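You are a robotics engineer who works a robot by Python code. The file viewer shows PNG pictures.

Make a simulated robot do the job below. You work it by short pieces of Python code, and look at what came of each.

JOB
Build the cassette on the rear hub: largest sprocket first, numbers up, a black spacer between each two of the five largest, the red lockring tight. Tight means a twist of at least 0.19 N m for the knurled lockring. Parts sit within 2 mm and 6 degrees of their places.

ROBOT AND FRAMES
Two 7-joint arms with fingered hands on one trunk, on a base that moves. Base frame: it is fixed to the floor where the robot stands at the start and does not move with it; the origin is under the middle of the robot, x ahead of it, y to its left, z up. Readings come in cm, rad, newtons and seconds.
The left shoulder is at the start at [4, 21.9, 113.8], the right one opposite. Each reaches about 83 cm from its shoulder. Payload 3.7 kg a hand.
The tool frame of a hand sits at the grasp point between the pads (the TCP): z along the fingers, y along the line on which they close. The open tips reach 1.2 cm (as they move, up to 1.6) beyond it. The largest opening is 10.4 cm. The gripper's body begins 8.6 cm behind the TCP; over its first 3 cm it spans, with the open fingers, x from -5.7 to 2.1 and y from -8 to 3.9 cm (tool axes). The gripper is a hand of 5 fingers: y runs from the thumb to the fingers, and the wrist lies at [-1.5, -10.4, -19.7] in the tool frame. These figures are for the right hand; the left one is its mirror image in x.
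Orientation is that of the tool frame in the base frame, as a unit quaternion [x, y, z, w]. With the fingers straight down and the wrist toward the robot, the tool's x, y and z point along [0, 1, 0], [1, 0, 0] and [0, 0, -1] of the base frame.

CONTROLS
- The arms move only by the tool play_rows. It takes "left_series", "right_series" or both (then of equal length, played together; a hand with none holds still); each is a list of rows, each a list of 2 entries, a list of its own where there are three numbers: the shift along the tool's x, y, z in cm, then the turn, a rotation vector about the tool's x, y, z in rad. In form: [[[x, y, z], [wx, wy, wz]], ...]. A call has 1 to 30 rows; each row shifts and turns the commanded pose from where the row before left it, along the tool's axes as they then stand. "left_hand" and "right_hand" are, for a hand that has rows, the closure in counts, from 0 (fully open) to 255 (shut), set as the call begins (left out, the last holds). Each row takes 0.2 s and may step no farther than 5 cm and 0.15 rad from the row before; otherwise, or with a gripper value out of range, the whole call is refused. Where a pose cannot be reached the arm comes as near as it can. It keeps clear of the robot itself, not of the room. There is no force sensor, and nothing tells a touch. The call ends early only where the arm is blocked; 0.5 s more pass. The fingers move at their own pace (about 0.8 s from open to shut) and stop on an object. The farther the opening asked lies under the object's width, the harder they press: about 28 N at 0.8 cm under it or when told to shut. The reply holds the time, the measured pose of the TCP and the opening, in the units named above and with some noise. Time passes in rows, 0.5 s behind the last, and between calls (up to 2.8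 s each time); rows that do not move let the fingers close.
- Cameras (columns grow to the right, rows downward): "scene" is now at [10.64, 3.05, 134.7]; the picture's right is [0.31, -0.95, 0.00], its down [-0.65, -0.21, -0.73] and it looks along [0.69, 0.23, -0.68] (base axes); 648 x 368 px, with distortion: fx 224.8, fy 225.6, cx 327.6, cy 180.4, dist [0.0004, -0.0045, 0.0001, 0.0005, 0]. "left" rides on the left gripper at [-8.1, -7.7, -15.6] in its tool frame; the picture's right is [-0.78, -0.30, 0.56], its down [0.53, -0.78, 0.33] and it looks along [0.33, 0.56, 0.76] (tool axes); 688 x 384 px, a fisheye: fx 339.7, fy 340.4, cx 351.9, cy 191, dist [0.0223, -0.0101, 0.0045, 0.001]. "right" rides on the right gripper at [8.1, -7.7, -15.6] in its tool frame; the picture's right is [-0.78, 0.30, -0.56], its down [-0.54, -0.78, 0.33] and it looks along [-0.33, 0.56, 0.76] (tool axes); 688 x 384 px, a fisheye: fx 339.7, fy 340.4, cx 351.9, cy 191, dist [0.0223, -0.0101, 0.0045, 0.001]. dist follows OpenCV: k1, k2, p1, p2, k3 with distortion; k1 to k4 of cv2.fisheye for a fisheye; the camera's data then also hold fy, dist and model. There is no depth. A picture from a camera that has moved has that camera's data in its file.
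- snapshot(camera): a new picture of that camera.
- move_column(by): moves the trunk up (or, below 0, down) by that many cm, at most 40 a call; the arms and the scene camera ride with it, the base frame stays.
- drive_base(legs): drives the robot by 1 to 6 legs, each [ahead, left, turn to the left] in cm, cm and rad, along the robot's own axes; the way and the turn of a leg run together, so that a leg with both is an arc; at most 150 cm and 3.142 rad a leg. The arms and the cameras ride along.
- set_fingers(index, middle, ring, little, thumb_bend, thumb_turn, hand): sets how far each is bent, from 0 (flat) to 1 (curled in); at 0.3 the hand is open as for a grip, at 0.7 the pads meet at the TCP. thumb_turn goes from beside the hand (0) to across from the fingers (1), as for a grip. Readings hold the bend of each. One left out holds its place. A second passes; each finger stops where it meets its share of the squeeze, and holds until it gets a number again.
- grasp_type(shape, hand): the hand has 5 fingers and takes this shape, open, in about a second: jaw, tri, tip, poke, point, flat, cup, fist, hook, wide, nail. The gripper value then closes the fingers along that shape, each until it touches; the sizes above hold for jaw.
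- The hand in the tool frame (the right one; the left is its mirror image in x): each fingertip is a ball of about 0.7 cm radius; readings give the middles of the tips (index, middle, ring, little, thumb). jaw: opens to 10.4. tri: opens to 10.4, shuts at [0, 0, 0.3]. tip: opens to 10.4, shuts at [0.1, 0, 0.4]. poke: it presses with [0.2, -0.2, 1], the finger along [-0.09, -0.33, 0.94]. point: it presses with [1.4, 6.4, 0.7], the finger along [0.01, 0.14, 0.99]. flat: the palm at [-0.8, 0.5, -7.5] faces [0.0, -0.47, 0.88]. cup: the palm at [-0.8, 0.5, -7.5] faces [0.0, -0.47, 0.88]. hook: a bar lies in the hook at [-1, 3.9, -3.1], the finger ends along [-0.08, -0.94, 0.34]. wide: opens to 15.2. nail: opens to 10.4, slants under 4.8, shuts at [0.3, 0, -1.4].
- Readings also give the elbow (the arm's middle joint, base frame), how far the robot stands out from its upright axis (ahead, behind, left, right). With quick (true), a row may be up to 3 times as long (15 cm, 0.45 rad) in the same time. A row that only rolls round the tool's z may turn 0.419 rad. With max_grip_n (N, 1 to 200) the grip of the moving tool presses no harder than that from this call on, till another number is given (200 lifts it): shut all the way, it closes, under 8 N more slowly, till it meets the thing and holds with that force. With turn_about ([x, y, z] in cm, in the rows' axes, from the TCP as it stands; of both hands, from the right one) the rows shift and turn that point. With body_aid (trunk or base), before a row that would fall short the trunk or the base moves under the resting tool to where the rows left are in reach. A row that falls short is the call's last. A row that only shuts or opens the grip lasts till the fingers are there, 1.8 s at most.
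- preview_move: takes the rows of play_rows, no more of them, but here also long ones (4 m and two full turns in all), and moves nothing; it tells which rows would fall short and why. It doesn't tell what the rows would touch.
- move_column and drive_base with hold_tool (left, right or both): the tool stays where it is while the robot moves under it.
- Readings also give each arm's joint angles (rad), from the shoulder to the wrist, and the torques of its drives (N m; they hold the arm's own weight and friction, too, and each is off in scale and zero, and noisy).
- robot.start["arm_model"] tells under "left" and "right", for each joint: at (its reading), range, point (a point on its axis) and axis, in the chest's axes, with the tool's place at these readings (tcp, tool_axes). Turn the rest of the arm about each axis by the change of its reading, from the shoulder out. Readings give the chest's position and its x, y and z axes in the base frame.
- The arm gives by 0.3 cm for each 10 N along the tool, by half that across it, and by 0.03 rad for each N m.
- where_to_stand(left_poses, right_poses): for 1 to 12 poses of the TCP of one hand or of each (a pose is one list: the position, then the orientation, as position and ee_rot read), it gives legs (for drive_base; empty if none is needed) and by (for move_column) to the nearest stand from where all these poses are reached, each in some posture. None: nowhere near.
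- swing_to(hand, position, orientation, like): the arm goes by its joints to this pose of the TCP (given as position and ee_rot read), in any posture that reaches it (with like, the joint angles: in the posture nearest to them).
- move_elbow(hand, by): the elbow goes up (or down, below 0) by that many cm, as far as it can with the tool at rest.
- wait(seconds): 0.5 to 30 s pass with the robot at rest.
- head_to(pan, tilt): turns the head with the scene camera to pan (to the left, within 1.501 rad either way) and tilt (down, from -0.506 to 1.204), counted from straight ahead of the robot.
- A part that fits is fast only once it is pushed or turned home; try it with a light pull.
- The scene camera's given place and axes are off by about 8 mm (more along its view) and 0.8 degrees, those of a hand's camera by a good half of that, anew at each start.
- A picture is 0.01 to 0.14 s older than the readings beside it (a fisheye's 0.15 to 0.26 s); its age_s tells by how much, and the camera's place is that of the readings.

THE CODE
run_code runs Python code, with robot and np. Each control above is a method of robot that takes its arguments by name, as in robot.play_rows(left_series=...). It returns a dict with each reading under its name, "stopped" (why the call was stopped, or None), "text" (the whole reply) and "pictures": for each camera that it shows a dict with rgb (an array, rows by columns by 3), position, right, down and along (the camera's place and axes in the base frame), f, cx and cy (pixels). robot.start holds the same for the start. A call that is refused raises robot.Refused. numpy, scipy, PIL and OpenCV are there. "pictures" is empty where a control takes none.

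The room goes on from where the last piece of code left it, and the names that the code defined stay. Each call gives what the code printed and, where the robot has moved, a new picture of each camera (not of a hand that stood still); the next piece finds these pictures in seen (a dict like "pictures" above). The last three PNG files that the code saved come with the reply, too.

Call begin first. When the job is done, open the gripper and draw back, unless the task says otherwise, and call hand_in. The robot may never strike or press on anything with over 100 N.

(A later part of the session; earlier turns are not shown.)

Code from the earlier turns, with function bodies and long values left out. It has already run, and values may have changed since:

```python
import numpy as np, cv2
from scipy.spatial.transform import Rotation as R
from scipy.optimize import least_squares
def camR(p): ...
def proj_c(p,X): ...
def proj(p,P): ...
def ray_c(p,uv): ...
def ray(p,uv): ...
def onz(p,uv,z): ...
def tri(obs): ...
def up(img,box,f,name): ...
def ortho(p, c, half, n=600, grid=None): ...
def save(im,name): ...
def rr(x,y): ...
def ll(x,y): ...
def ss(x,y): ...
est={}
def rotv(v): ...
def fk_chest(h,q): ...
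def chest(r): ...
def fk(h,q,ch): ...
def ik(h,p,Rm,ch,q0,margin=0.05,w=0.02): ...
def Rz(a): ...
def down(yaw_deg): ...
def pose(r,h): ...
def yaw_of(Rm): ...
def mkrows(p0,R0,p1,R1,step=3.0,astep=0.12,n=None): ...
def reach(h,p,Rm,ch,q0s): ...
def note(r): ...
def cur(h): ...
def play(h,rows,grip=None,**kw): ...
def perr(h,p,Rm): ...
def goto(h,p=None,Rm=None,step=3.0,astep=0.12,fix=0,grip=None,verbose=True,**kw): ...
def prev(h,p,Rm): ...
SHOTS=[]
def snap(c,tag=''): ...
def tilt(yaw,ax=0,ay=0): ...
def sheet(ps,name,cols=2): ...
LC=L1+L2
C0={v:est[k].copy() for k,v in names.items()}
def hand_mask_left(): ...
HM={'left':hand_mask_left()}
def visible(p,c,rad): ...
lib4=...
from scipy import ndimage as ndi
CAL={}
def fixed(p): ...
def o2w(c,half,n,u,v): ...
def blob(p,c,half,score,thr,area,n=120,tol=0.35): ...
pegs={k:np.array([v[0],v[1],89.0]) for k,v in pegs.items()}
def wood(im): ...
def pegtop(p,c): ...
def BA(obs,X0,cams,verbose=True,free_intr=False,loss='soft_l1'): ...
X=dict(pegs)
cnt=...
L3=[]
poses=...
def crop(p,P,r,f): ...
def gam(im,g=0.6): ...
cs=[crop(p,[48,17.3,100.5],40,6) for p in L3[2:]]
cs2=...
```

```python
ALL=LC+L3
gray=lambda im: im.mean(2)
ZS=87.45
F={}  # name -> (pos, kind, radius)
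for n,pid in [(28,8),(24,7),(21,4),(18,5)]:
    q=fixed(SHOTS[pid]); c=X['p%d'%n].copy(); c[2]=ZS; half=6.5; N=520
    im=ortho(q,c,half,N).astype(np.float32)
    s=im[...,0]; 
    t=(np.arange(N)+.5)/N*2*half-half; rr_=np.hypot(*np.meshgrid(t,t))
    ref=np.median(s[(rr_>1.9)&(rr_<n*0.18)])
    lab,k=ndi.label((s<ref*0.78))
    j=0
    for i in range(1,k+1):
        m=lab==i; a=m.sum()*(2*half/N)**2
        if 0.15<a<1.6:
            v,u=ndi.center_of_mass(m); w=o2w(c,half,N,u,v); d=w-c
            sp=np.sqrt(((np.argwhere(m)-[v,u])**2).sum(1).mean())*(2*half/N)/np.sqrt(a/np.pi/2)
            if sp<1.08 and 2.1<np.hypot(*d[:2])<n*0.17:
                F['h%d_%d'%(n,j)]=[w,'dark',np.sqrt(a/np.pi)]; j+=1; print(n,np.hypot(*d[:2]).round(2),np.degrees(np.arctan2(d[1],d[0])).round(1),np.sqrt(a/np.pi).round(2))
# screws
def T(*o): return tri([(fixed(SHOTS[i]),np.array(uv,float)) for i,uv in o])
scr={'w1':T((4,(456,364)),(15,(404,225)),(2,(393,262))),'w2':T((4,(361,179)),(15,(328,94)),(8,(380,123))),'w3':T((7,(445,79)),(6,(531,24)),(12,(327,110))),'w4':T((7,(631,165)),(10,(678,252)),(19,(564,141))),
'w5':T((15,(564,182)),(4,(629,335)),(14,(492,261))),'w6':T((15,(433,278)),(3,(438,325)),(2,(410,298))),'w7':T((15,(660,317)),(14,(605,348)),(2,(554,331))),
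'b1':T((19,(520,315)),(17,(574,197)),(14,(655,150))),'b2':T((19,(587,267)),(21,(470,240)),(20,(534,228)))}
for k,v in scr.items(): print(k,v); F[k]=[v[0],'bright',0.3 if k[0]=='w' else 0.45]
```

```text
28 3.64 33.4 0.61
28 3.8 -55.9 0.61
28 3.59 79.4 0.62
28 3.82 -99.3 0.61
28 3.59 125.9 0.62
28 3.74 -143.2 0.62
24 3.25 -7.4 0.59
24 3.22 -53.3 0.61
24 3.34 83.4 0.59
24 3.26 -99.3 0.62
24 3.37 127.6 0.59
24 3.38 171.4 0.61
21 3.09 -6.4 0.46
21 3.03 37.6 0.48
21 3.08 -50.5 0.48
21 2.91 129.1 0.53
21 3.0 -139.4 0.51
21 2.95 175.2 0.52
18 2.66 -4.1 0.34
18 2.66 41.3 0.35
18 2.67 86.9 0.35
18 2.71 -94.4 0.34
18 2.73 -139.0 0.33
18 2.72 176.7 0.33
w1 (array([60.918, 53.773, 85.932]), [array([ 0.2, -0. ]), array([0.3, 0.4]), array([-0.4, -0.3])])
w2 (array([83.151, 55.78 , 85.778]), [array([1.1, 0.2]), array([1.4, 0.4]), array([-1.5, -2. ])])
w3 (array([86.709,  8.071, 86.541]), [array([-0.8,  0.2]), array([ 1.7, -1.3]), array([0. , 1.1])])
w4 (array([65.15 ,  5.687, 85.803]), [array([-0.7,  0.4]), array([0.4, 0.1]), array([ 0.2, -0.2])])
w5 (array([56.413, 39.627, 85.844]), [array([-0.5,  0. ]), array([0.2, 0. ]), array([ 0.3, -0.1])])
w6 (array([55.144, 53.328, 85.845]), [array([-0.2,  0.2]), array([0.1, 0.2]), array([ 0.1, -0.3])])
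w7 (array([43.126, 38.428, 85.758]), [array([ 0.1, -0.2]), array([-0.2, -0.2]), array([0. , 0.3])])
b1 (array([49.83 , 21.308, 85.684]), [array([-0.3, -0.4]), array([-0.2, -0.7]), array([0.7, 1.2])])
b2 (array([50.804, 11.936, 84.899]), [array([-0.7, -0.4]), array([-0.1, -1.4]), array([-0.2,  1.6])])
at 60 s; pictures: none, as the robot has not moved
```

```python
lib5=r'''
def ringblob(q,c,rad,kind,search=1.0):
    half=rad*2.0+0.25*search; n=64
    im=ortho(q,c,half,n).astype(np.float32)
    if kind=='dark': s=-im[...,0]
    elif kind=='bright': s=im.min(2)
    t=(np.arange(n)+.5)/n*2*half-half; U,V=np.meshgrid(t,t)
    cu=cv_=0.
    for it in range(6):
        r_=np.hypot(U-cu,V-cv_)
        ins=np.percentile(s[r_<rad*0.8],60); out=np.median(s[(r_>rad*1.35)&(r_<rad*1.7)])
        if ins-out<12: return None
        w=np.clip((s-out)/(ins-out),0,1); w=np.clip((w-0.3)/0.4,0,1)*(r_<rad*1.5)
        if w.sum()<5: return None
        cu,cv_=(w*U).sum()/w.sum(),(w*V).sum()/w.sum()
    a=w.sum()*(2*half/n)**2
    if abs(np.log(np.sqrt(a/np.pi)/rad))>0.28: return None
    return np.array([c[0]-cv_,c[1]-cu,c[2]])
HOLE_A=np.radians([45,90,135,-45,-90,-135])
def withdelta(q,d):
    q=dict(q); q['position']=q['position']+d[:3]; Rn=rotv(d[3:])@camR(q); q['right'],q['down'],q['along']=Rn.T; q['loc']=True; return q
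'''
open('lib5.py','w').write(lib5); exec(lib5)
SP={28:[79.06,36.85,ZS,np.radians(-10),3.7],24:[81.4,11.8,ZS,np.radians(37),3.3],21:[77.96,50.8,ZS,np.radians(84),3.0],18:[65.85,38.1,ZS,np.radians(131),2.7]}
HR={28:0.6,24:0.6,21:0.5,18:0.34}
W={k:F[k][0].copy() for k in scr}
W['w3'][2]=85.8; W['b2'][2]=85.6
def landmarks(SP,W):
    Lm={}
    for n,(x,y,z,a,r) in SP.items():
        for j,b in enumerate(HOLE_A): Lm['h%d_%d'%(n,j)]=(np.array([x+r*np.cos(a+b),y+r*np.sin(a+b),z]),'dark',HR[n])
    for k,v in W.items(): Lm[k]=(v,'bright',0.3 if k[0]=='w' else 0.43)
    return Lm
DEL={}
def detect(p,Lm):
    q=withdelta(fixed(p),DEL.get(p['id'],np.zeros(6))); o=[]
    for k,(c,kind,rad) in Lm.items():
        if not visible(q,c,rad*2): continue
        d=c-q['position']; 
        if -d[2]/np.linalg.norm(d)<0.55 or rad/np.linalg.norm(d)*340<2.2: continue
        w=ringblob(q,c,rad,kind)
        if w is not None: o.append((k,proj(q,w)[0]))
    return o
from scipy.sparse import lil_matrix
def BA2(imgs,OB,cams,sp=0.08,sr=0.002,intr=False):
    global SP,W
    ns=list(SP); ws=list(W); nc=9 if intr else 6
    x0=np.concatenate([np.r_[CAL.get(c,np.zeros(6)),0,0,0][:nc] for c in cams]+[SP[n] for n in ns]+[W[k] for k in ws]+[DEL.get(p['id'],np.zeros(6)) for p in imgs])
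    def un(x):
        i=0
        for c in cams: CAL[c]=x[i:i+nc]; i+=nc
        sp_={}; w_={}
        for n in ns: sp_[n]=x[i:i+5]; i+=5
        for k in ws: w_[k]=x[i:i+3]; i+=3
        return sp_,w_,x[i:].reshape(-1,6)
    def f(x,det=False):
        sp_,w_,D=un(x); Lm=landmarks(sp_,w_); out=[]; dd=[]
        for p,d in zip(imgs,D):
            o=OB[p['id']]; q=withdelta(fixed(p),d)
            e=(proj(q,[Lm[k][0] for k,_ in o])-np.array([u for _,u in o])) if o else np.zeros((0,2))
            dd.append(e); e=e/0.25; e=e/(1+(e/2)**2)**0.25
            out.append(np.r_[e.ravel(),d[:3]/sp,d[3:]/sr])
        return dd if det else np.concatenate(out)
    g=len(x0)-6*len(imgs); m=sum(2*len(OB[p['id']])+6 for p in imgs); J=lil_matrix((m,len(x0)),dtype=int); r=0
    for i,p in enumerate(imgs):
        k=2*len(OB[p['id']])+6; J[r:r+k,:g]=1; J[r:r+k,g+6*i:g+6*i+6]=1; r+=k
    x=x0.copy()
    from scipy.optimize._numdiff import approx_derivative, group_columns
    grp=group_columns(J)
    for it in range(8):
        Jm=approx_derivative(f,x,method='2-point',abs_step=1e-6,sparsity=(J,grp)).toarray(); r0=f(x)
        H=Jm.T@Jm; dx=-np.linalg.solve(H+1e-6*np.eye(len(x)),Jm.T@r0); x=x+dx
        if np.abs(dx).max()<1e-3: break
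    SP,W,D=un(x); dd=f(x,True); sd=np.sqrt(np.diag(np.linalg.inv(H+1e-6*np.eye(len(x)))))
    for p,d in zip(imgs,D): DEL[p['id']]=d
    return dd,sd
for it in range(3):
    Lm=landmarks(SP,W); OB={p['id']:detect(p,Lm) for p in ALL}
    dd,sd=BA2(ALL,OB,['left'])
print(CAL,sd[:6])
for p,e in zip(ALL,dd): print(p['id'],len(e),np.sqrt((e**2).mean()).round(2),DEL[p['id']][:3],DEL[p['id']][3:]*1000)
for n in SP: print(n,SP[n],np.degrees(SP[n][3]))
for k in W: print(k,W[k])
```

```text
{'left': array([-0.487, -0.133,  0.102, -0.007, -0.001, -0.006])} [0.078 0.066 0.109 0.001 0.001 0.001]
2 22 0.08 [ 0.034  0.018 -0.019] [-0.623 -0.182  1.021]
3 21 0.06 [-0.001 -0.023  0.044] [-1.29  -0.074 -0.184]
4 20 0.04 [-0.054 -0.021 -0.012] [-0.382  0.806 -1.253]
5 19 0.05 [ 0.075 -0.034 -0.009] [ 0.739 -0.93  -1.526]
6 16 0.06 [-0.048 -0.042 -0.038] [ 0.93   1.437 -0.985]
7 8 0.08 [ 0.001 -0.002 -0.006] [-0.952 -0.291  0.27 ]
8 17 0.06 [0.004 0.06  0.108] [ 1.643 -0.333  0.575]
9 16 0.06 [ 0.057 -0.049 -0.018] [-0.377 -0.434 -0.147]
10 15 0.06 [-0.002 -0.028  0.02 ] [-1.193 -0.023  1.91 ]
11 18 0.13 [-0.021  0.047 -0.06 ] [ 1.19  -0.717  0.221]
12 19 0.52 [0.035 0.013 0.076] [-0.183  0.276 -1.394]
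13 20 0.08 [ 0.074 -0.027 -0.062] [-0.881  0.087 -0.667]
14 16 0.08 [-0.027 -0.028 -0.106] [ 0.953  0.437 -1.063]
15 20 0.07 [-0.029 -0.004 -0.032] [-0.992  0.604  1.193]
16 17 0.07 [-0.097  0.003  0.024] [-0.119  0.943 -0.475]
17 19 0.24 [0.007 0.018 0.086] [-0.811  0.485  1.259]
18 13 0.69 [ 0.002  0.083 -0.013] [2.239 0.401 0.326]
19 14 0.13 [ 0.028  0.032 -0.015] [-0.576 -0.602  0.8  ]
20 11 0.06 [-0.049  0.013  0.019] [ 0.741  0.668 -0.346]
21 4 0.1 [-0.005  0.001  0.047] [ 0.669 -0.674 -0.507]
22 5 0.48 [ 0.017 -0.028 -0.034] [-0.573  0.174  0.798]
28 [79.112 36.848 87.485 -0.172  3.693] -9.8692831686684
24 [81.333 11.961 87.504  0.65   3.286] 37.23293148905075
21 [77.865 50.798 87.491  1.469  2.988] 84.16803125444943
18 [65.922 38.172 87.534  2.288  2.686] 131.0994449995443
w1 [60.898 53.87  85.953]
w2 [83.088 55.821 85.792]
w3 [86.709  8.071 85.8  ]
w4 [65.188  5.812 86.003]
w5 [56.334 39.719 85.959]
w6 [55.138 53.38  85.862]
w7 [43.157 38.528 85.972]
b1 [49.849 21.403 85.659]
b2 [50.761 12.04  85.351]
at 60 s; pictures: none, as the robot has not moved
```

```python
lib6=r'''
HUB=np.array([50.2,16.7])
def handpts(h):
    s=-1 if h=='left' else 1
    P=[]
    for x in (-5.8,-1.7,2.4):
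        for y in (-6.8,-3,0.3,4,7.4):
            for z in (-12.9,-8,-4,1.1): P.append((s*x,y,z,0))
    P+= [(s*-1.5,-10.4,-19.7,6),(s*8.1,-7.7,-15.6,3.5),(s*-1.5,-6.5,-14.5,5)]
    return np.array(P)
def clear(h,p1,R1,start=None):
    p0,R0=cur(h) if start is None else start; H=handpts(h); rv=R.from_matrix(R0.T@R1).as_rotvec(); mt=mh=99
    for t in np.linspace(0,1,21):
        P=(p0+(np.array(p1)-p0)*t)+H[:,:3]@(R0@rotv(rv*t)).T
        mt=min(mt,(P[:,2]-H[:,3]-89).min())
        dr=np.maximum(np.linalg.norm(P[:,:2]-HUB,axis=1)-3.2,0); dz=np.maximum(P[:,2]-102.5,0)
        mh=min(mh,(np.hypot(dr,dz)-H[:,3]).min())
    return mt,mh
def safe(h,p,Rm,m=3,**kw):
    c=clear(h,p,Rm)
    if min(c)<m: print('NOT CLEAR',p,np.round(c,1)); return None
    t=prev(h,p,Rm)
    if not t.startswith('every row'): print('NO REACH',p,t.split('\n')[0]); return None
    return goto(h,p,Rm,**kw)
'''
open('lib6.py','w').write(lib6); exec(lib6)
L4=[]
poses=[((54,30,112),tilt(-60)),((58,42,106),tilt(-50,0,-30)),((58,44,98),tilt(-40,0,-40)),((60,48,97),tilt(-10,-30,-10)),((64,44,100),tilt(10,-45,0)),((66,44,104),tilt(10,25,20)),((66,42,104),tilt(-30,30,0)),((62,46,106),tilt(-20,0,0))]
for i,(p,Rm) in enumerate(poses):
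    r=safe('left',p,Rm)
    if r is None: continue
    print('    ',r['left_elbow']); r=note(robot.wait(seconds=1)); L4.append(snap('left','cal'))
sheet(L4,'a.png')
```

```text
left at [ 53.65  29.92 111.98] err [-0.35 -0.08 -0.02] [ 0.003 -0.003 -0.002] q [-0.759  2.04   1.159  1.869  2.201 -1.162 -0.337] w 10.37
     [27.09, 57.76, 124.96]
left at [ 58.15  41.92 105.86] err [ 0.15 -0.08 -0.14] [-0.008  0.001 -0.001] q [-1.07   2.054  1.07   1.218  2.602 -1.459 -0.653] w 10.37
     [30.54, 57.49, 120.88]
left at [58.01 44.07 98.27] err [0.01 0.07 0.27] [0.006 0.003 0.004] q [-1.18   2.023  0.881  1.166  2.796 -1.337 -0.733] w 10.37
     [30.22, 57.78, 118.87]
NOT CLEAR (60, 48, 97) [ 2.7 20.6]
left at [64.02 44.04 99.88] err [ 0.02  0.04 -0.12] [ 0.001 -0.008 -0.004] q [-0.937  1.794  0.562  2.239 -0.225 -1.009  1.944] w 10.37
     [23.12, 60.58, 117.47]
left at [ 66.11  44.08 103.84] err [ 0.11  0.08 -0.16] [-0.001  0.     0.003] q [-0.902  2.546  0.731  1.251  1.831 -1.379  0.497] w 10.37
     [38.23, 46.95, 129.51]
left at [ 66.    41.99 104.11] err [ 0.   -0.01  0.11] [ 0.002 -0.004 -0.001] q [-1.028  2.466  0.948  1.08   2.084 -1.429 -0.262] w 10.37
     [38.2, 48.71, 126.13]
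left at [ 61.91  46.03 105.9 ] err [-0.09  0.03 -0.1 ] [-0.002  0.003 -0.001] q [-0.745  1.911  0.916  1.665  1.827 -1.04   0.012] w 10.37
     [24.79, 59.63, 121.93]
at 82 s; pictures: scene, left, a.png
```

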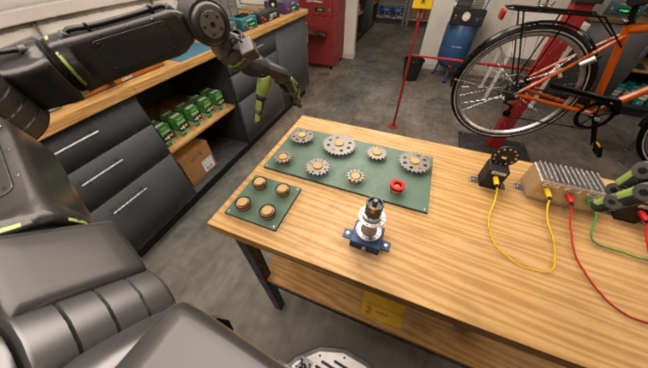

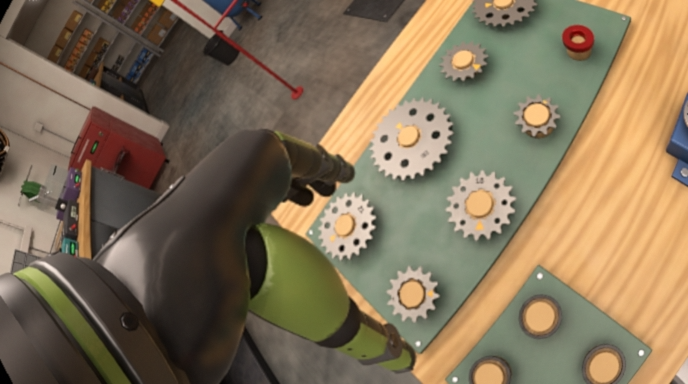

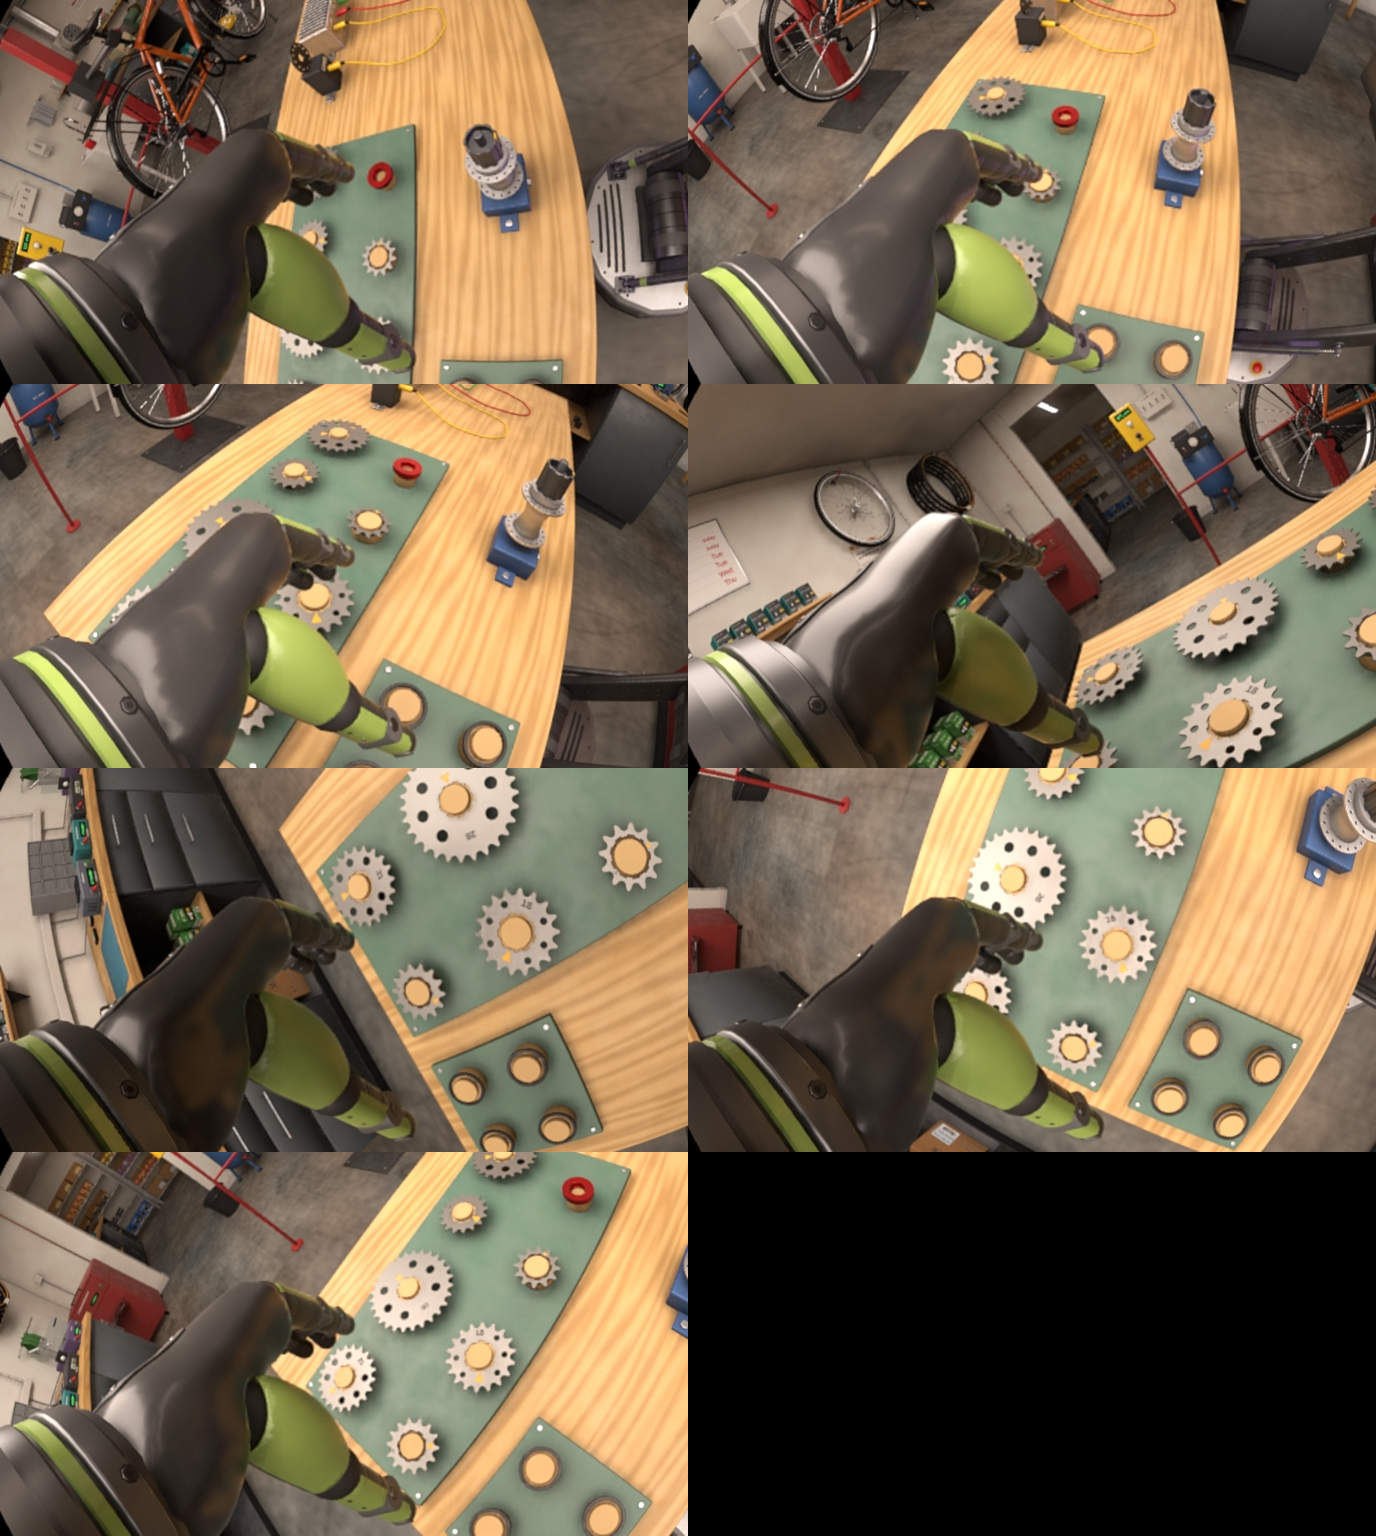

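```python
safe('left',(54,54,108),tilt(0))
R1=[]
poses=[((52,0,113),tilt(35)),((62,8,110),tilt(20)),((68,14,106),tilt(10)),((70,18,104),tilt(40)),((66,22,108),tilt(60,-10,0)),((62,20,112),tilt(30,15,-15)),((62,12,110),tilt(20,-15,25)),((52,6,111),tilt(10))]
for i,(p,Rm) in enumerate(poses):
    r=safe('right',p,Rm)
    if r is None: continue
    print('    ',r['right_elbow']); r=note(robot.wait(seconds=1)); R1.append(snap('right','cal'))
sheet(R1,'a.png')
```

```text
left at [ 54.1   54.01 107.75] err [ 0.1   0.01 -0.25] [ 0.    -0.006 -0.001] q [-0.469  1.583  0.92   1.847  1.524 -1.375  0.286] w 10.37
right at [ 51.97  -0.21 112.64] err [-0.03 -0.21 -0.36] [0.004 0.003 0.001] q [ 2.272  0.794 -1.716  2.08  -1.386  1.15  -2.402] w 10.35
     [34.44, -35.03, 128.94]
right at [ 61.92   7.93 110.62] err [-0.08 -0.07  0.62] [-0.005 -0.004 -0.001] q [ 2.185  0.396 -1.815  1.702 -1.557  1.133 -2.128] w 10.35
     [40.82, -24.1, 130.85]
right at [ 68.2   14.32 105.7 ] err [ 0.2   0.32 -0.3 ] [0.008 0.004 0.004] q [ 2.056  0.11  -1.888  1.361 -1.62   1.107 -2.   ] w 10.35
     [44.44, -15.36, 128.35]
right at [ 70.04  17.94 104.02] err [ 0.04 -0.06  0.02] [-0.004 -0.003 -0.005] q [ 1.881  0.087 -1.749  1.159 -1.487  0.96  -2.709] w 10.35
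     [46.4, -14.52, 123.56]
right at [ 66.05  21.79 107.84] err [ 0.05 -0.21 -0.16] [-0.001  0.004 -0.   ] q [ 1.789  0.161 -1.522  1.293 -1.482  0.895 -3.005] w 10.35
     [46.84, -16.77, 121.53]
right at [ 62.1   20.02 112.03] err [0.1  0.02 0.03] [-0.004 -0.003 -0.   ] q [ 2.066 -0.202 -1.635  0.962 -1.503  1.541 -2.588] w 10.35
     [42.95, -5.16, 128.78]
right at [ 61.88  12.2  109.99] err [-0.12  0.2  -0.01] [0.003 0.003 0.003] q [ 1.836  0.586 -1.55   1.922 -1.997  0.888 -1.754] w 10.35
     [42.58, -29.74, 121.36]
right at [ 52.24   6.04 110.88] err [ 0.24  0.04 -0.12] [-0.001 -0.002 -0.006] q [ 2.154  0.483 -1.58   2.053 -1.634  1.463 -1.707] w 10.35
     [40.36, -26.77, 129.73]
at 105 s; pictures: scene, right, left, a.png
```

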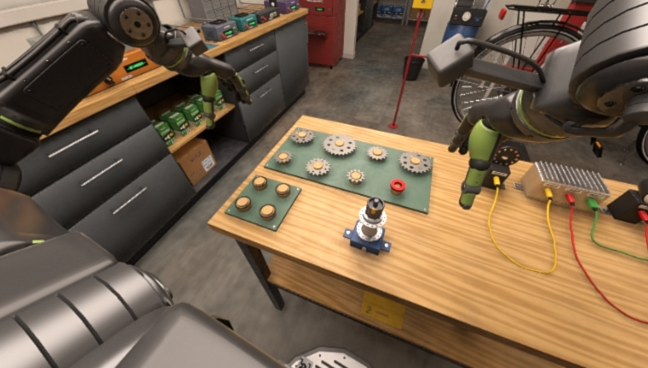

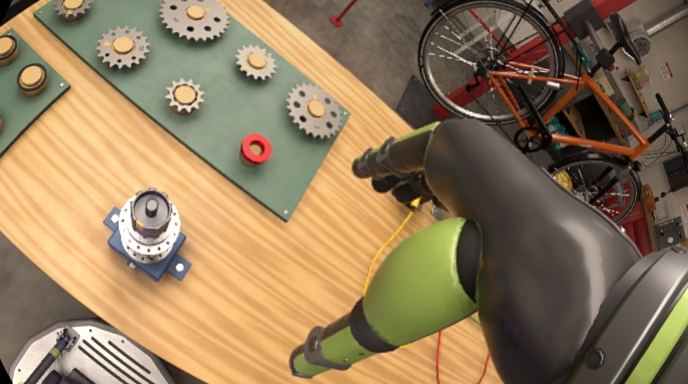

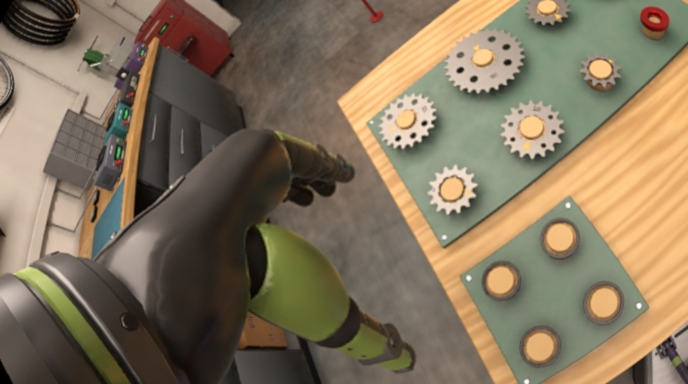

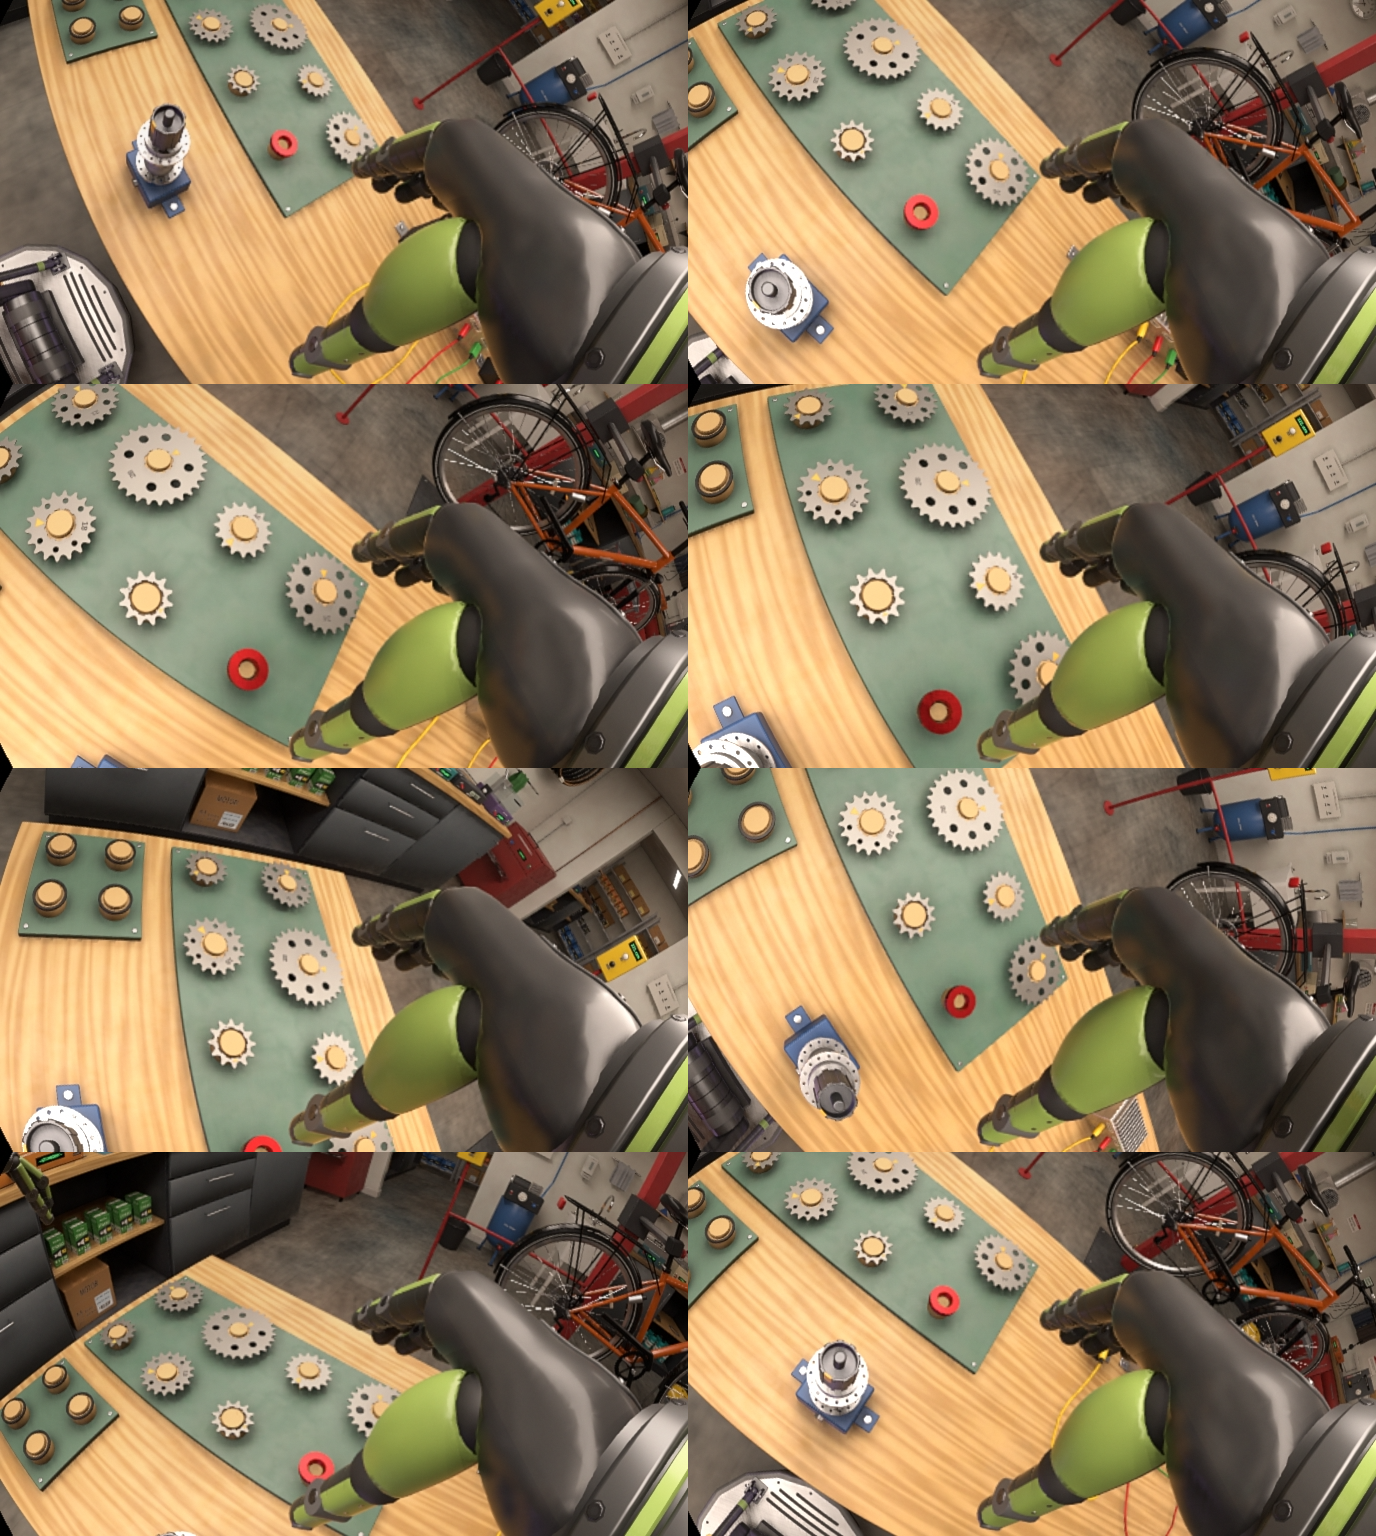

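```python
pg={k:X[k] for k in X if k!='s3'}
CAL['right']=np.zeros(6)
for it in range(3):
    obs=[]
    for p in R1:
        q=fixed(p)
        for k,c in pg.items():
            if visible(q,c,2.2):
                w,sc_=pegtop(q,c)
                if sc_>170: obs.append((p,k,proj(q,w)[0]))
    def f(x):
        CAL['right']=x; return np.concatenate([proj(fixed(p),pg[k])[0]-uv for p,k,uv in obs])
    s=least_squares(f,CAL['right'].copy(),loss='soft_l1'); CAL['right']=s.x; print(s.x,np.sqrt((s.fun**2).mean()))
ALL=LC+L3+L4+R1
W.pop('w3',None)
W['b2'][2]=85.65
for it in range(3):
    Lm=landmarks(SP,W); OB={p['id']:detect(p,Lm) for p in ALL}
    dd,sd=BA2(ALL,OB,['left','right'],sp=0.05,sr=0.0012)
# drop outliers
for p,e in zip(ALL,dd):
    OB[p['id']]=[o for o,ee in zip(OB[p['id']],e) if np.linalg.norm(ee)<0.5]
dd,sd=BA2(ALL,OB,['left','right'],sp=0.05,sr=0.0012)
print(CAL,sd[:12])
for p,e in zip(ALL,dd): print(p['id'],len(e),np.sqrt((e**2).mean()).round(2),DEL[p['id']][:3],DEL[p['id']][3:]*1000)
for n in SP: print(n,SP[n],np.degrees(SP[n][3]))
for k in W: print(k,W[k])
```

```text
[-0.032  0.432  0.69  -0.005  0.013  0.006] 1.0399269692419697
[-0.034  0.443  0.728 -0.005  0.012  0.006] 1.0440728813613274
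[-0.016  0.442  0.731 -0.005  0.012  0.006] 1.0397988206402078
{'left': array([-0.511, -0.216,  0.061, -0.007, -0.002, -0.007]), 'right': array([ 0.141,  0.25 ,  0.896, -0.005,  0.009,  0.003])} [0.032 0.034 0.037 0.001 0.001 0.001 0.053 0.046 0.045 0.001 0.001 0.001]
2 23 0.07 [ 0.022  0.002 -0.022] [-0.578 -0.05   0.895]
3 21 0.07 [-0.012 -0.033  0.033] [-1.238 -0.171 -0.141]
4 20 0.05 [-0.067 -0.017 -0.008] [-0.442  0.807 -1.083]
5 19 0.06 [ 0.068 -0.011  0.002] [ 0.468 -0.923 -1.268]
6 16 0.07 [-0.05  -0.003 -0.028] [ 0.765  1.189 -0.924]
7 8 0.08 [0.019 0.013 0.003] [-0.294 -0.41   0.531]
8 17 0.07 [0.006 0.03  0.096] [ 1.469 -0.654  0.72 ]
9 16 0.07 [ 0.068 -0.035 -0.022] [-0.612 -0.722 -0.17 ]
10 15 0.07 [ 0.026 -0.05   0.009] [-0.932 -0.412  1.143]
11 18 0.09 [ 0.017  0.07  -0.026] [1.389 0.258 0.077]
12 18 0.09 [0.046 0.029 0.038] [ 0.959 -0.857 -1.235]
13 20 0.09 [ 0.061  0.009 -0.045] [-0.29  -0.092 -0.111]
14 15 0.07 [-0.009  0.004 -0.082] [ 0.265  1.022 -0.656]
15 20 0.09 [-0.036 -0.011 -0.035] [-1.     0.52   1.001]
16 17 0.08 [-0.093  0.009  0.009] [-0.272  0.738 -0.404]
17 18 0.09 [-0.007  0.015  0.037] [-0.15  -0.186  0.96 ]
18 12 0.08 [ 0.01   0.08  -0.024] [2.279 0.454 0.367]
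19 14 0.08 [ 0.02   0.011 -0.003] [-0.305 -0.488  0.604]
20 11 0.09 [-0.044 -0.001  0.013] [ 0.517  0.796 -0.348]
21 4 0.15 [0.008 0.012 0.044] [ 0.832 -0.97  -0.214]
22 4 0.09 [0.027 0.002 0.001] [ 0.064 -0.513  0.926]
23 3 0.12 [-0.048  0.005  0.017] [ 0.107  1.078 -0.038]
24 11 0.08 [ 0.021 -0.021 -0.008] [-0.296 -0.594  0.89 ]
25 5 0.22 [ 0.037 -0.034  0.09 ] [-1.383 -0.074  0.441]
26 7 0.08 [0.007 0.035 0.001] [0.45  0.325 0.242]
27 21 0.08 [ 0.032 -0.015 -0.045] [-0.502 -0.272 -1.003]
28 15 0.09 [-0.007 -0.022 -0.022] [-0.215  0.073 -0.618]
29 23 0.07 [-0.04  -0.007  0.001] [-1.058  0.32   0.618]
30 11 0.1 [-0.005  0.058  0.024] [ 0.925 -0.26   1.093]
31 20 0.11 [-0.013 -0.014 -0.079] [-0.3    1.022  0.145]
32 22 0.07 [ 0.032 -0.037  0.015] [ 0.309 -0.27  -1.3  ]
33 20 0.11 [-0.077 -0.073 -0.058] [-0.914  1.52   0.127]
34 21 0.13 [-0.055  0.071  0.036] [ 1.469  0.947 -0.437]
35 19 0.08 [ 0.029  0.026 -0.034] [-0.325 -0.495  1.429]
36 20 0.08 [ 0.009 -0.042 -0.001] [-1.27  -0.026  0.005]
37 16 0.08 [-0.001 -0.053  0.07 ] [-0.454 -0.853 -0.652]
28 [79.163 36.861 87.62  -0.171  3.69 ] -9.793032977596157
24 [81.44  11.972 87.597  0.65   3.29 ] 37.26070610131656
21 [77.902 50.795 87.623  1.471  2.986] 84.26391380887404
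18 [65.991 38.165 87.639  2.29   2.685] 131.19176129228228
w1 [60.959 53.846 86.025]
w2 [83.112 55.811 85.956]
w4 [65.308  5.774 86.027]
w5 [56.411 39.697 86.032]
w6 [55.181 53.329 86.017]
w7 [43.239 38.495 86.025]
b1 [49.934 21.372 85.693]
b2 [50.798 12.015 85.603]
at 105 s; pictures: none, as the robot has not moved
```

```python
def G(p): return withdelta(fixed(p),DEL.get(p['id'],np.zeros(6)))
def cpt(off,u,v,f=6,cell=480): return np.array([off[0]+((u%cell)+.5)/f-.5,off[1]+((v%cell)+.5)/f-.5])
offs=[(576, 72), (513, 201), (514, 270), (437, 209), (393, 227), (417, 234)]
ax=[(130,138),(665,75),(1175,50),(218,549),(617,640),(1056,764)]
AX,e=tri([(G(p),cpt(o,*a)) for p,o,a in zip(L3[2:],offs,ax)]); print(AX,e)
km=[(222,213),(747,170),(1242,156),(294,652),(731,668),(1163,706)]
KM,e=tri([(G(p),cpt(o,*a)) for p,o,a in zip(L3[2:],offs,km)]); print(KM,e,np.degrees(np.arctan2(*(KM-AX)[[1,0]])),np.linalg.norm((KM-AX)[:2]))
ims=[]
for i in [19,18,31,37,20,21,22,35]:
    im=ortho(G(SHOTS[i]),np.r_[AX[:2],KM[2]],2.5,400); 
    im=gam(im,0.8).copy()
    for r_ in (1.6,1.75): cv2.circle(im,(200*8-4,200*8-4),int(r_*80*8),(0,255,0),1,cv2.LINE_AA,3)
    ims.append(im)
save(np.vstack([np.hstack(ims[:4]),np.hstack(ims[4:])]),'a.png')
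cs=[crop(G(SHOTS[i]),[50.2,16.7,98.5],50,5)[0] for i in (11,12,24,25,17,30)]
save(gam(np.vstack([np.hstack(cs[:3]),np.hstack(cs[3:])]),0.75),'b.png')
```

```text
[ 50.376  16.665 100.387] [array([0. , 0.7]), array([-0.3,  0.4]), array([0.1, 0.1]), array([0.1, 0.2]), array([-0.7, -0.3]), array([-0.3, -0.7])]
[48.82  16.5   99.539] [array([0.1, 0.6]), array([ 0.2, -0.3]), array([0.5, 0.4]), array([-0.2, -0. ]), array([-0.5, -0.2]), array([-0.2,  0.2])] -173.97089295741085 1.5647492273064192
at 105 s; pictures: a.png, b.png
```

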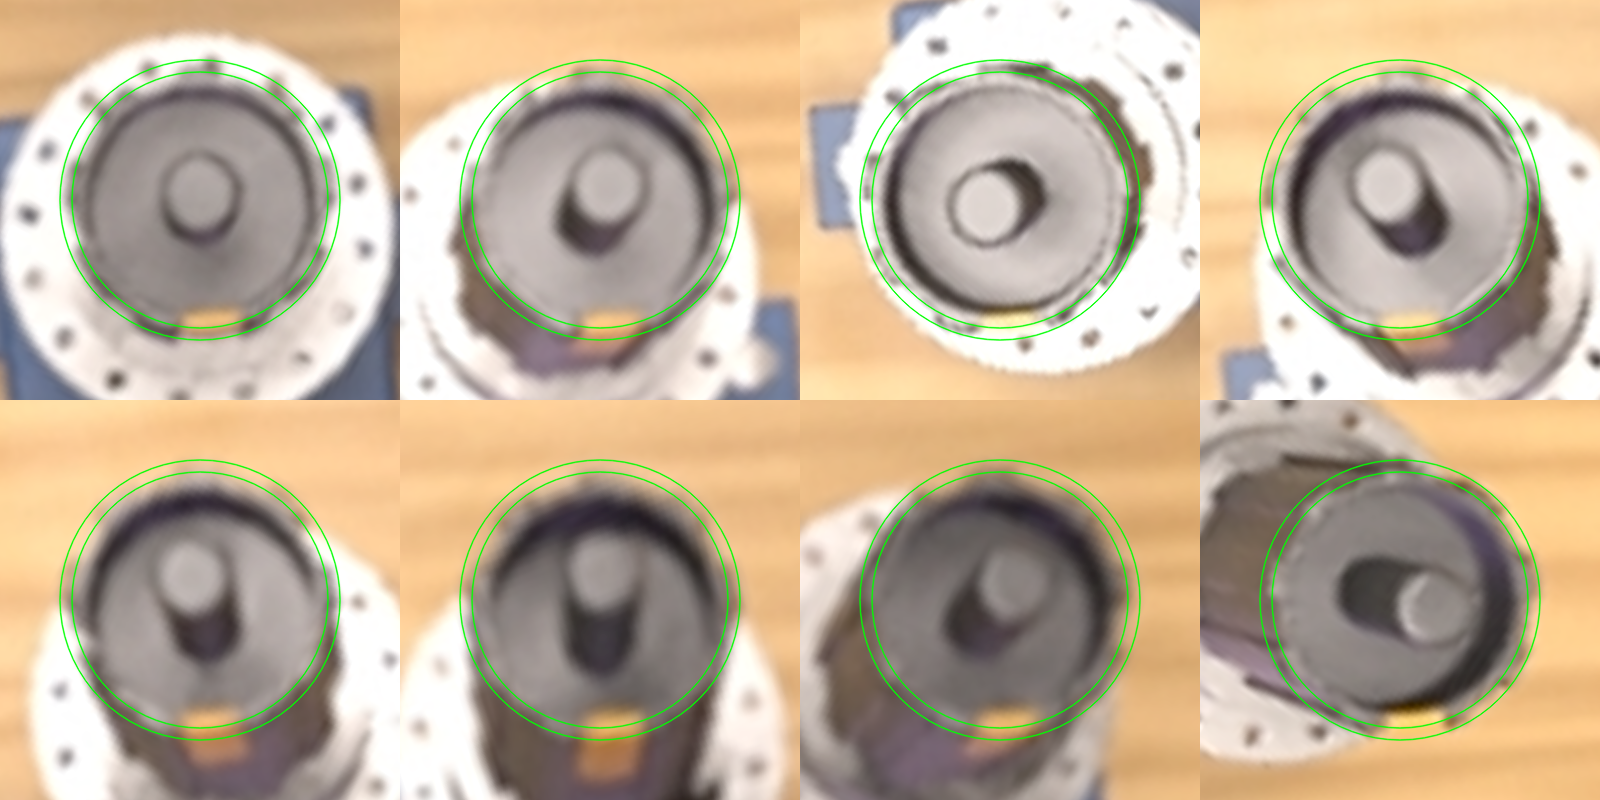

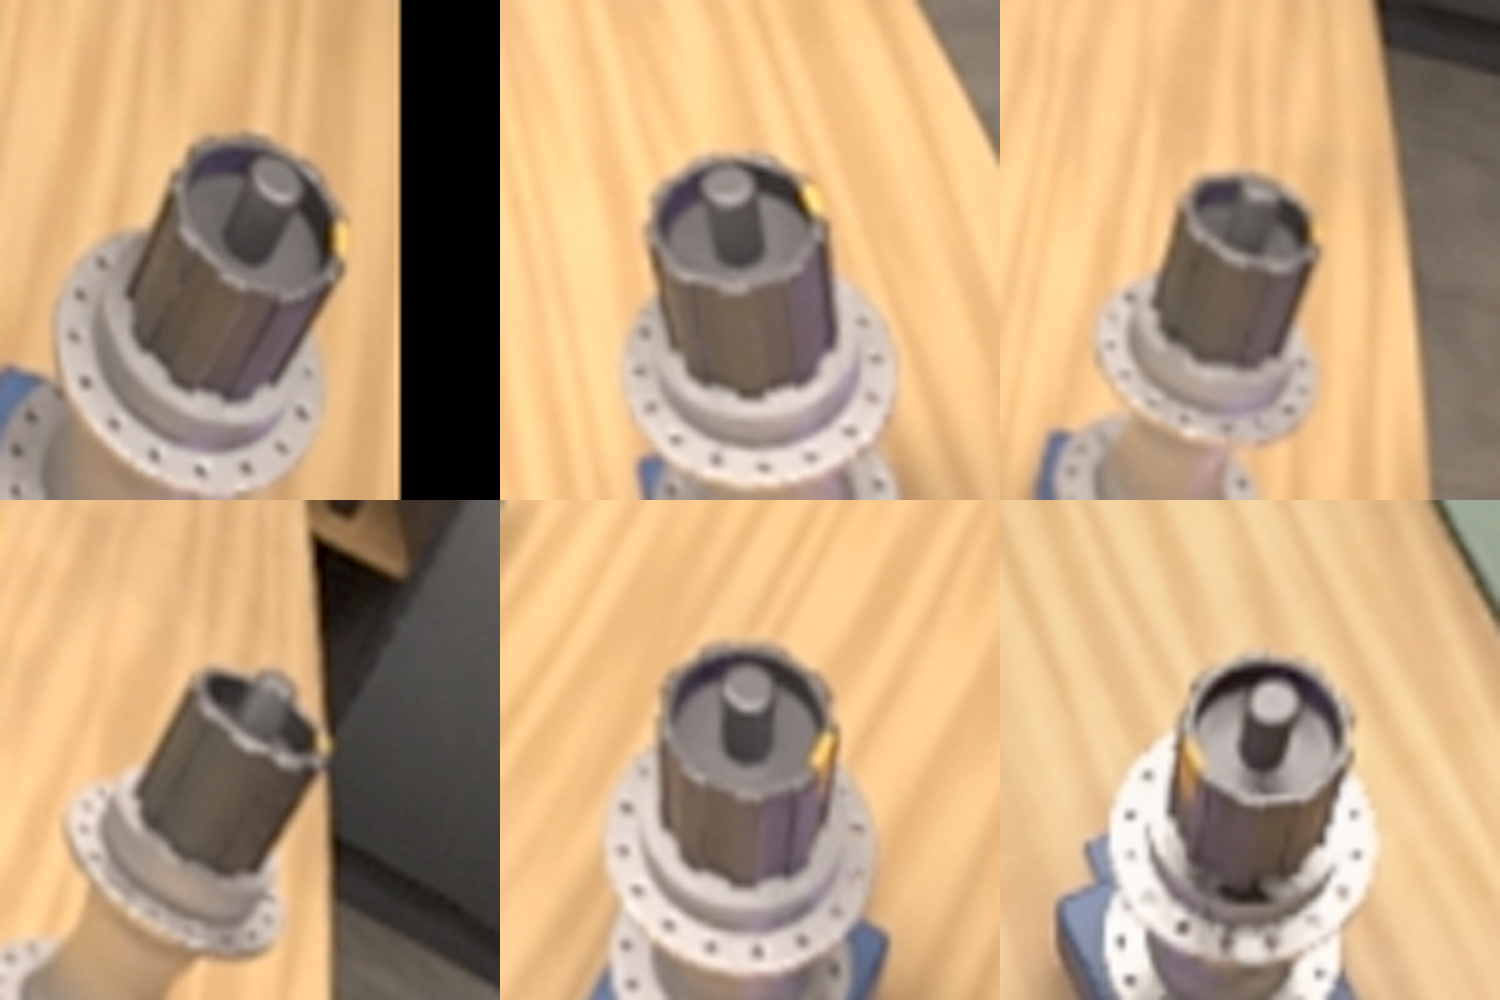

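```python
lib7=r'''
def samp(img,uv):
    uv=np.asarray(uv,np.float32); sh=uv.shape[:-1]; m=uv.reshape(1,-1,2)
    out=np.concatenate([cv2.remap(img,m[:,i:i+30000,0].copy(),m[:,i:i+30000,1].copy(),cv2.INTER_CUBIC) for i in range(0,m.shape[1],30000)],1)
    return out.reshape(*sh,-1) if img.ndim==3 else out.reshape(sh)
def circ(c,r,a=None,Rm=None):
    a=np.linspace(0,2*np.pi,73) if a is None else np.asarray(a)
    d=np.c_[np.cos(a),np.sin(a),0*a]*np.reshape(r,(-1,1))
    return np.array(c)+(d if Rm is None else d@Rm.T)
def over(q,P,r,f,curves,g=0.8):
    im,off=crop(q,P,r,f); im=gam(im,g).copy()
    cols=[(0,255,0),(0,255,255),(255,0,255),(255,0,0),(0,0,255),(255,255,0)]
    for i,cv_ in enumerate(curves):
        uv=(proj(q,cv_)-off+.5)*f-.5
        for u in uv: cv2.circle(im,(int(u[0]*8),int(u[1]*8)),8,cols[i%6],-1,cv2.LINE_AA,3)
    return im
def grid(ims,cols,name):
    ims=list(ims)
    while len(ims)%cols: ims.append(np.zeros_like(ims[0]))
    save(np.vstack([np.hstack(ims[i:i+cols]) for i in range(0,len(ims),cols)]),name)
def edgepts(q,c,r,feat,sign,w=0.25,n=72,amin=None,thr=4,Rm=None):
    a=np.arange(n)*2*np.pi/n if amin is None else amin
    t=np.linspace(-w,w,41); P=np.stack([circ(c,r+ti,a,Rm) for ti in t],1)
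    uv=proj(q,P.reshape(-1,3)).reshape(len(a),41,2); s=samp(feat,uv)
    g=sign*np.gradient(ndi.gaussian_filter1d(s,1.5,axis=1),axis=1); out=[]
    H,W_=feat.shape
    for i in range(len(a)):
        j=g[i].argmax()
        if 1<j<39 and g[i,j]*40>thr:
            d=(g[i,j-1]-g[i,j+1])/(2*(g[i,j-1]-2*g[i,j]+g[i,j+1])-1e-9)
            u=uv[i,j]+d*(uv[i,j+1]-uv[i,j-1])/2
            if 1<u[0]<W_-2 and 1<u[1]<H-2 and not (q['cam'] in HM and HM[q['cam']][int(u[1]),int(u[0])]): out.append(u)
    return np.array(out).reshape(-1,2)
def fitcirc(qs,pts,c,r,fixz=False,fixr=False,fs=0.015):
    def un(x): return np.r_[x[:2],c[2] if fixz else x[2]],(r if fixr else x[3])
    def f(x):
        cc,rr=un(x)
        return np.concatenate([np.linalg.norm(onz(q,p,cc[2])[:,:2]-cc[:2],axis=1)-rr for q,p in zip(qs,pts) if len(p)])
    s=least_squares(f,np.r_[c,r],loss='cauchy',f_scale=fs); cc,rr=un(s.x)
    return cc,rr,np.median(np.abs(s.fun)),len(s.fun)
def facing(q,c,half=70,n=36,opp=False):
    a0=np.arctan2(q['position'][1]-c[1],q['position'][0]-c[0])+(np.pi if opp else 0)
    return a0+np.radians(np.linspace(-half,half,n))
'''
open('lib7.py','w').write(lib7); exec(lib7)
HV=[G(SHOTS[i]) for i in (11,12,17,18,19,20,21,22,23,24,25,30,31,35,37)]
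g32=lambda q:q['rgb'].astype(np.float32).mean(2)
# inner rim edge, far side
c=np.r_[AX[:2],99.5]; r_=1.45
for it in range(3):
    pts=[edgepts(q,c,r_,g32(q),+1,0.15,amin=facing(q,c,80,40,True)) for q in HV]; c,r_,e,n=fitcirc(HV,pts,c,r_)
print('rim inner',c,r_,e,n)
# flange outer
bl=lambda q:q['rgb'][...,2].astype(np.float32)
c2=np.r_[AX[:2],95.0]; r2=2.85
for w in (0.5,0.3,0.2,0.2):
    pts=[edgepts(q,c2,r2,bl(q),-1,w,amin=facing(q,c2,110,60)) for q in HV]; c2,r2,e,n=fitcirc(HV,pts,c2,r2)
print('flange',c2,r2,e,n)
angs=[]
for q in HV:
    im=ortho(q,np.r_[c[:2],99.52],2.2,300).astype(float); t=(np.arange(300)+.5)/300*4.4-2.2; U,V=np.meshgrid(t,t)
    x=-V;y=-U; rr_=np.hypot(x,y); m=(rr_>1.42)&(rr_<1.6)&(x<-1.2)&(np.abs(y)<0.9)
    s=np.clip((im[...,0]-im[...,2])-45,0,30)*m
    angs.append(np.degrees(np.arctan2((s*y).sum(),(s*x).sum())))
print(np.round(angs,1))
ims=[over(G(SHOTS[i]),[50.2,16.7,98],45,6,[circ(c,r_),circ(np.r_[c[:2],96.0],2.1),circ(c2,r2),circ(np.r_[c[:2],96.0],1.74),circ(np.r_[c[:2],100.39],0.5)]) for i in (11,12,24,25,17,30)]
grid(ims,3,'a.png')
```

```text
rim inner [50.362 16.654 99.417] 1.4553733669624076 0.03232824641283816 600
flange [50.363 16.656 95.078] 2.839418660042849 0.03107403059048197 897
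[-172.5 -170.9 -171.8 -174.8 -174.9 -176.2 -174.3 -176.3 -172.6 -171.3 -173.7 -174.8 -176.  -172.9 -175.6]
at 105 s; pictures: a.png
```

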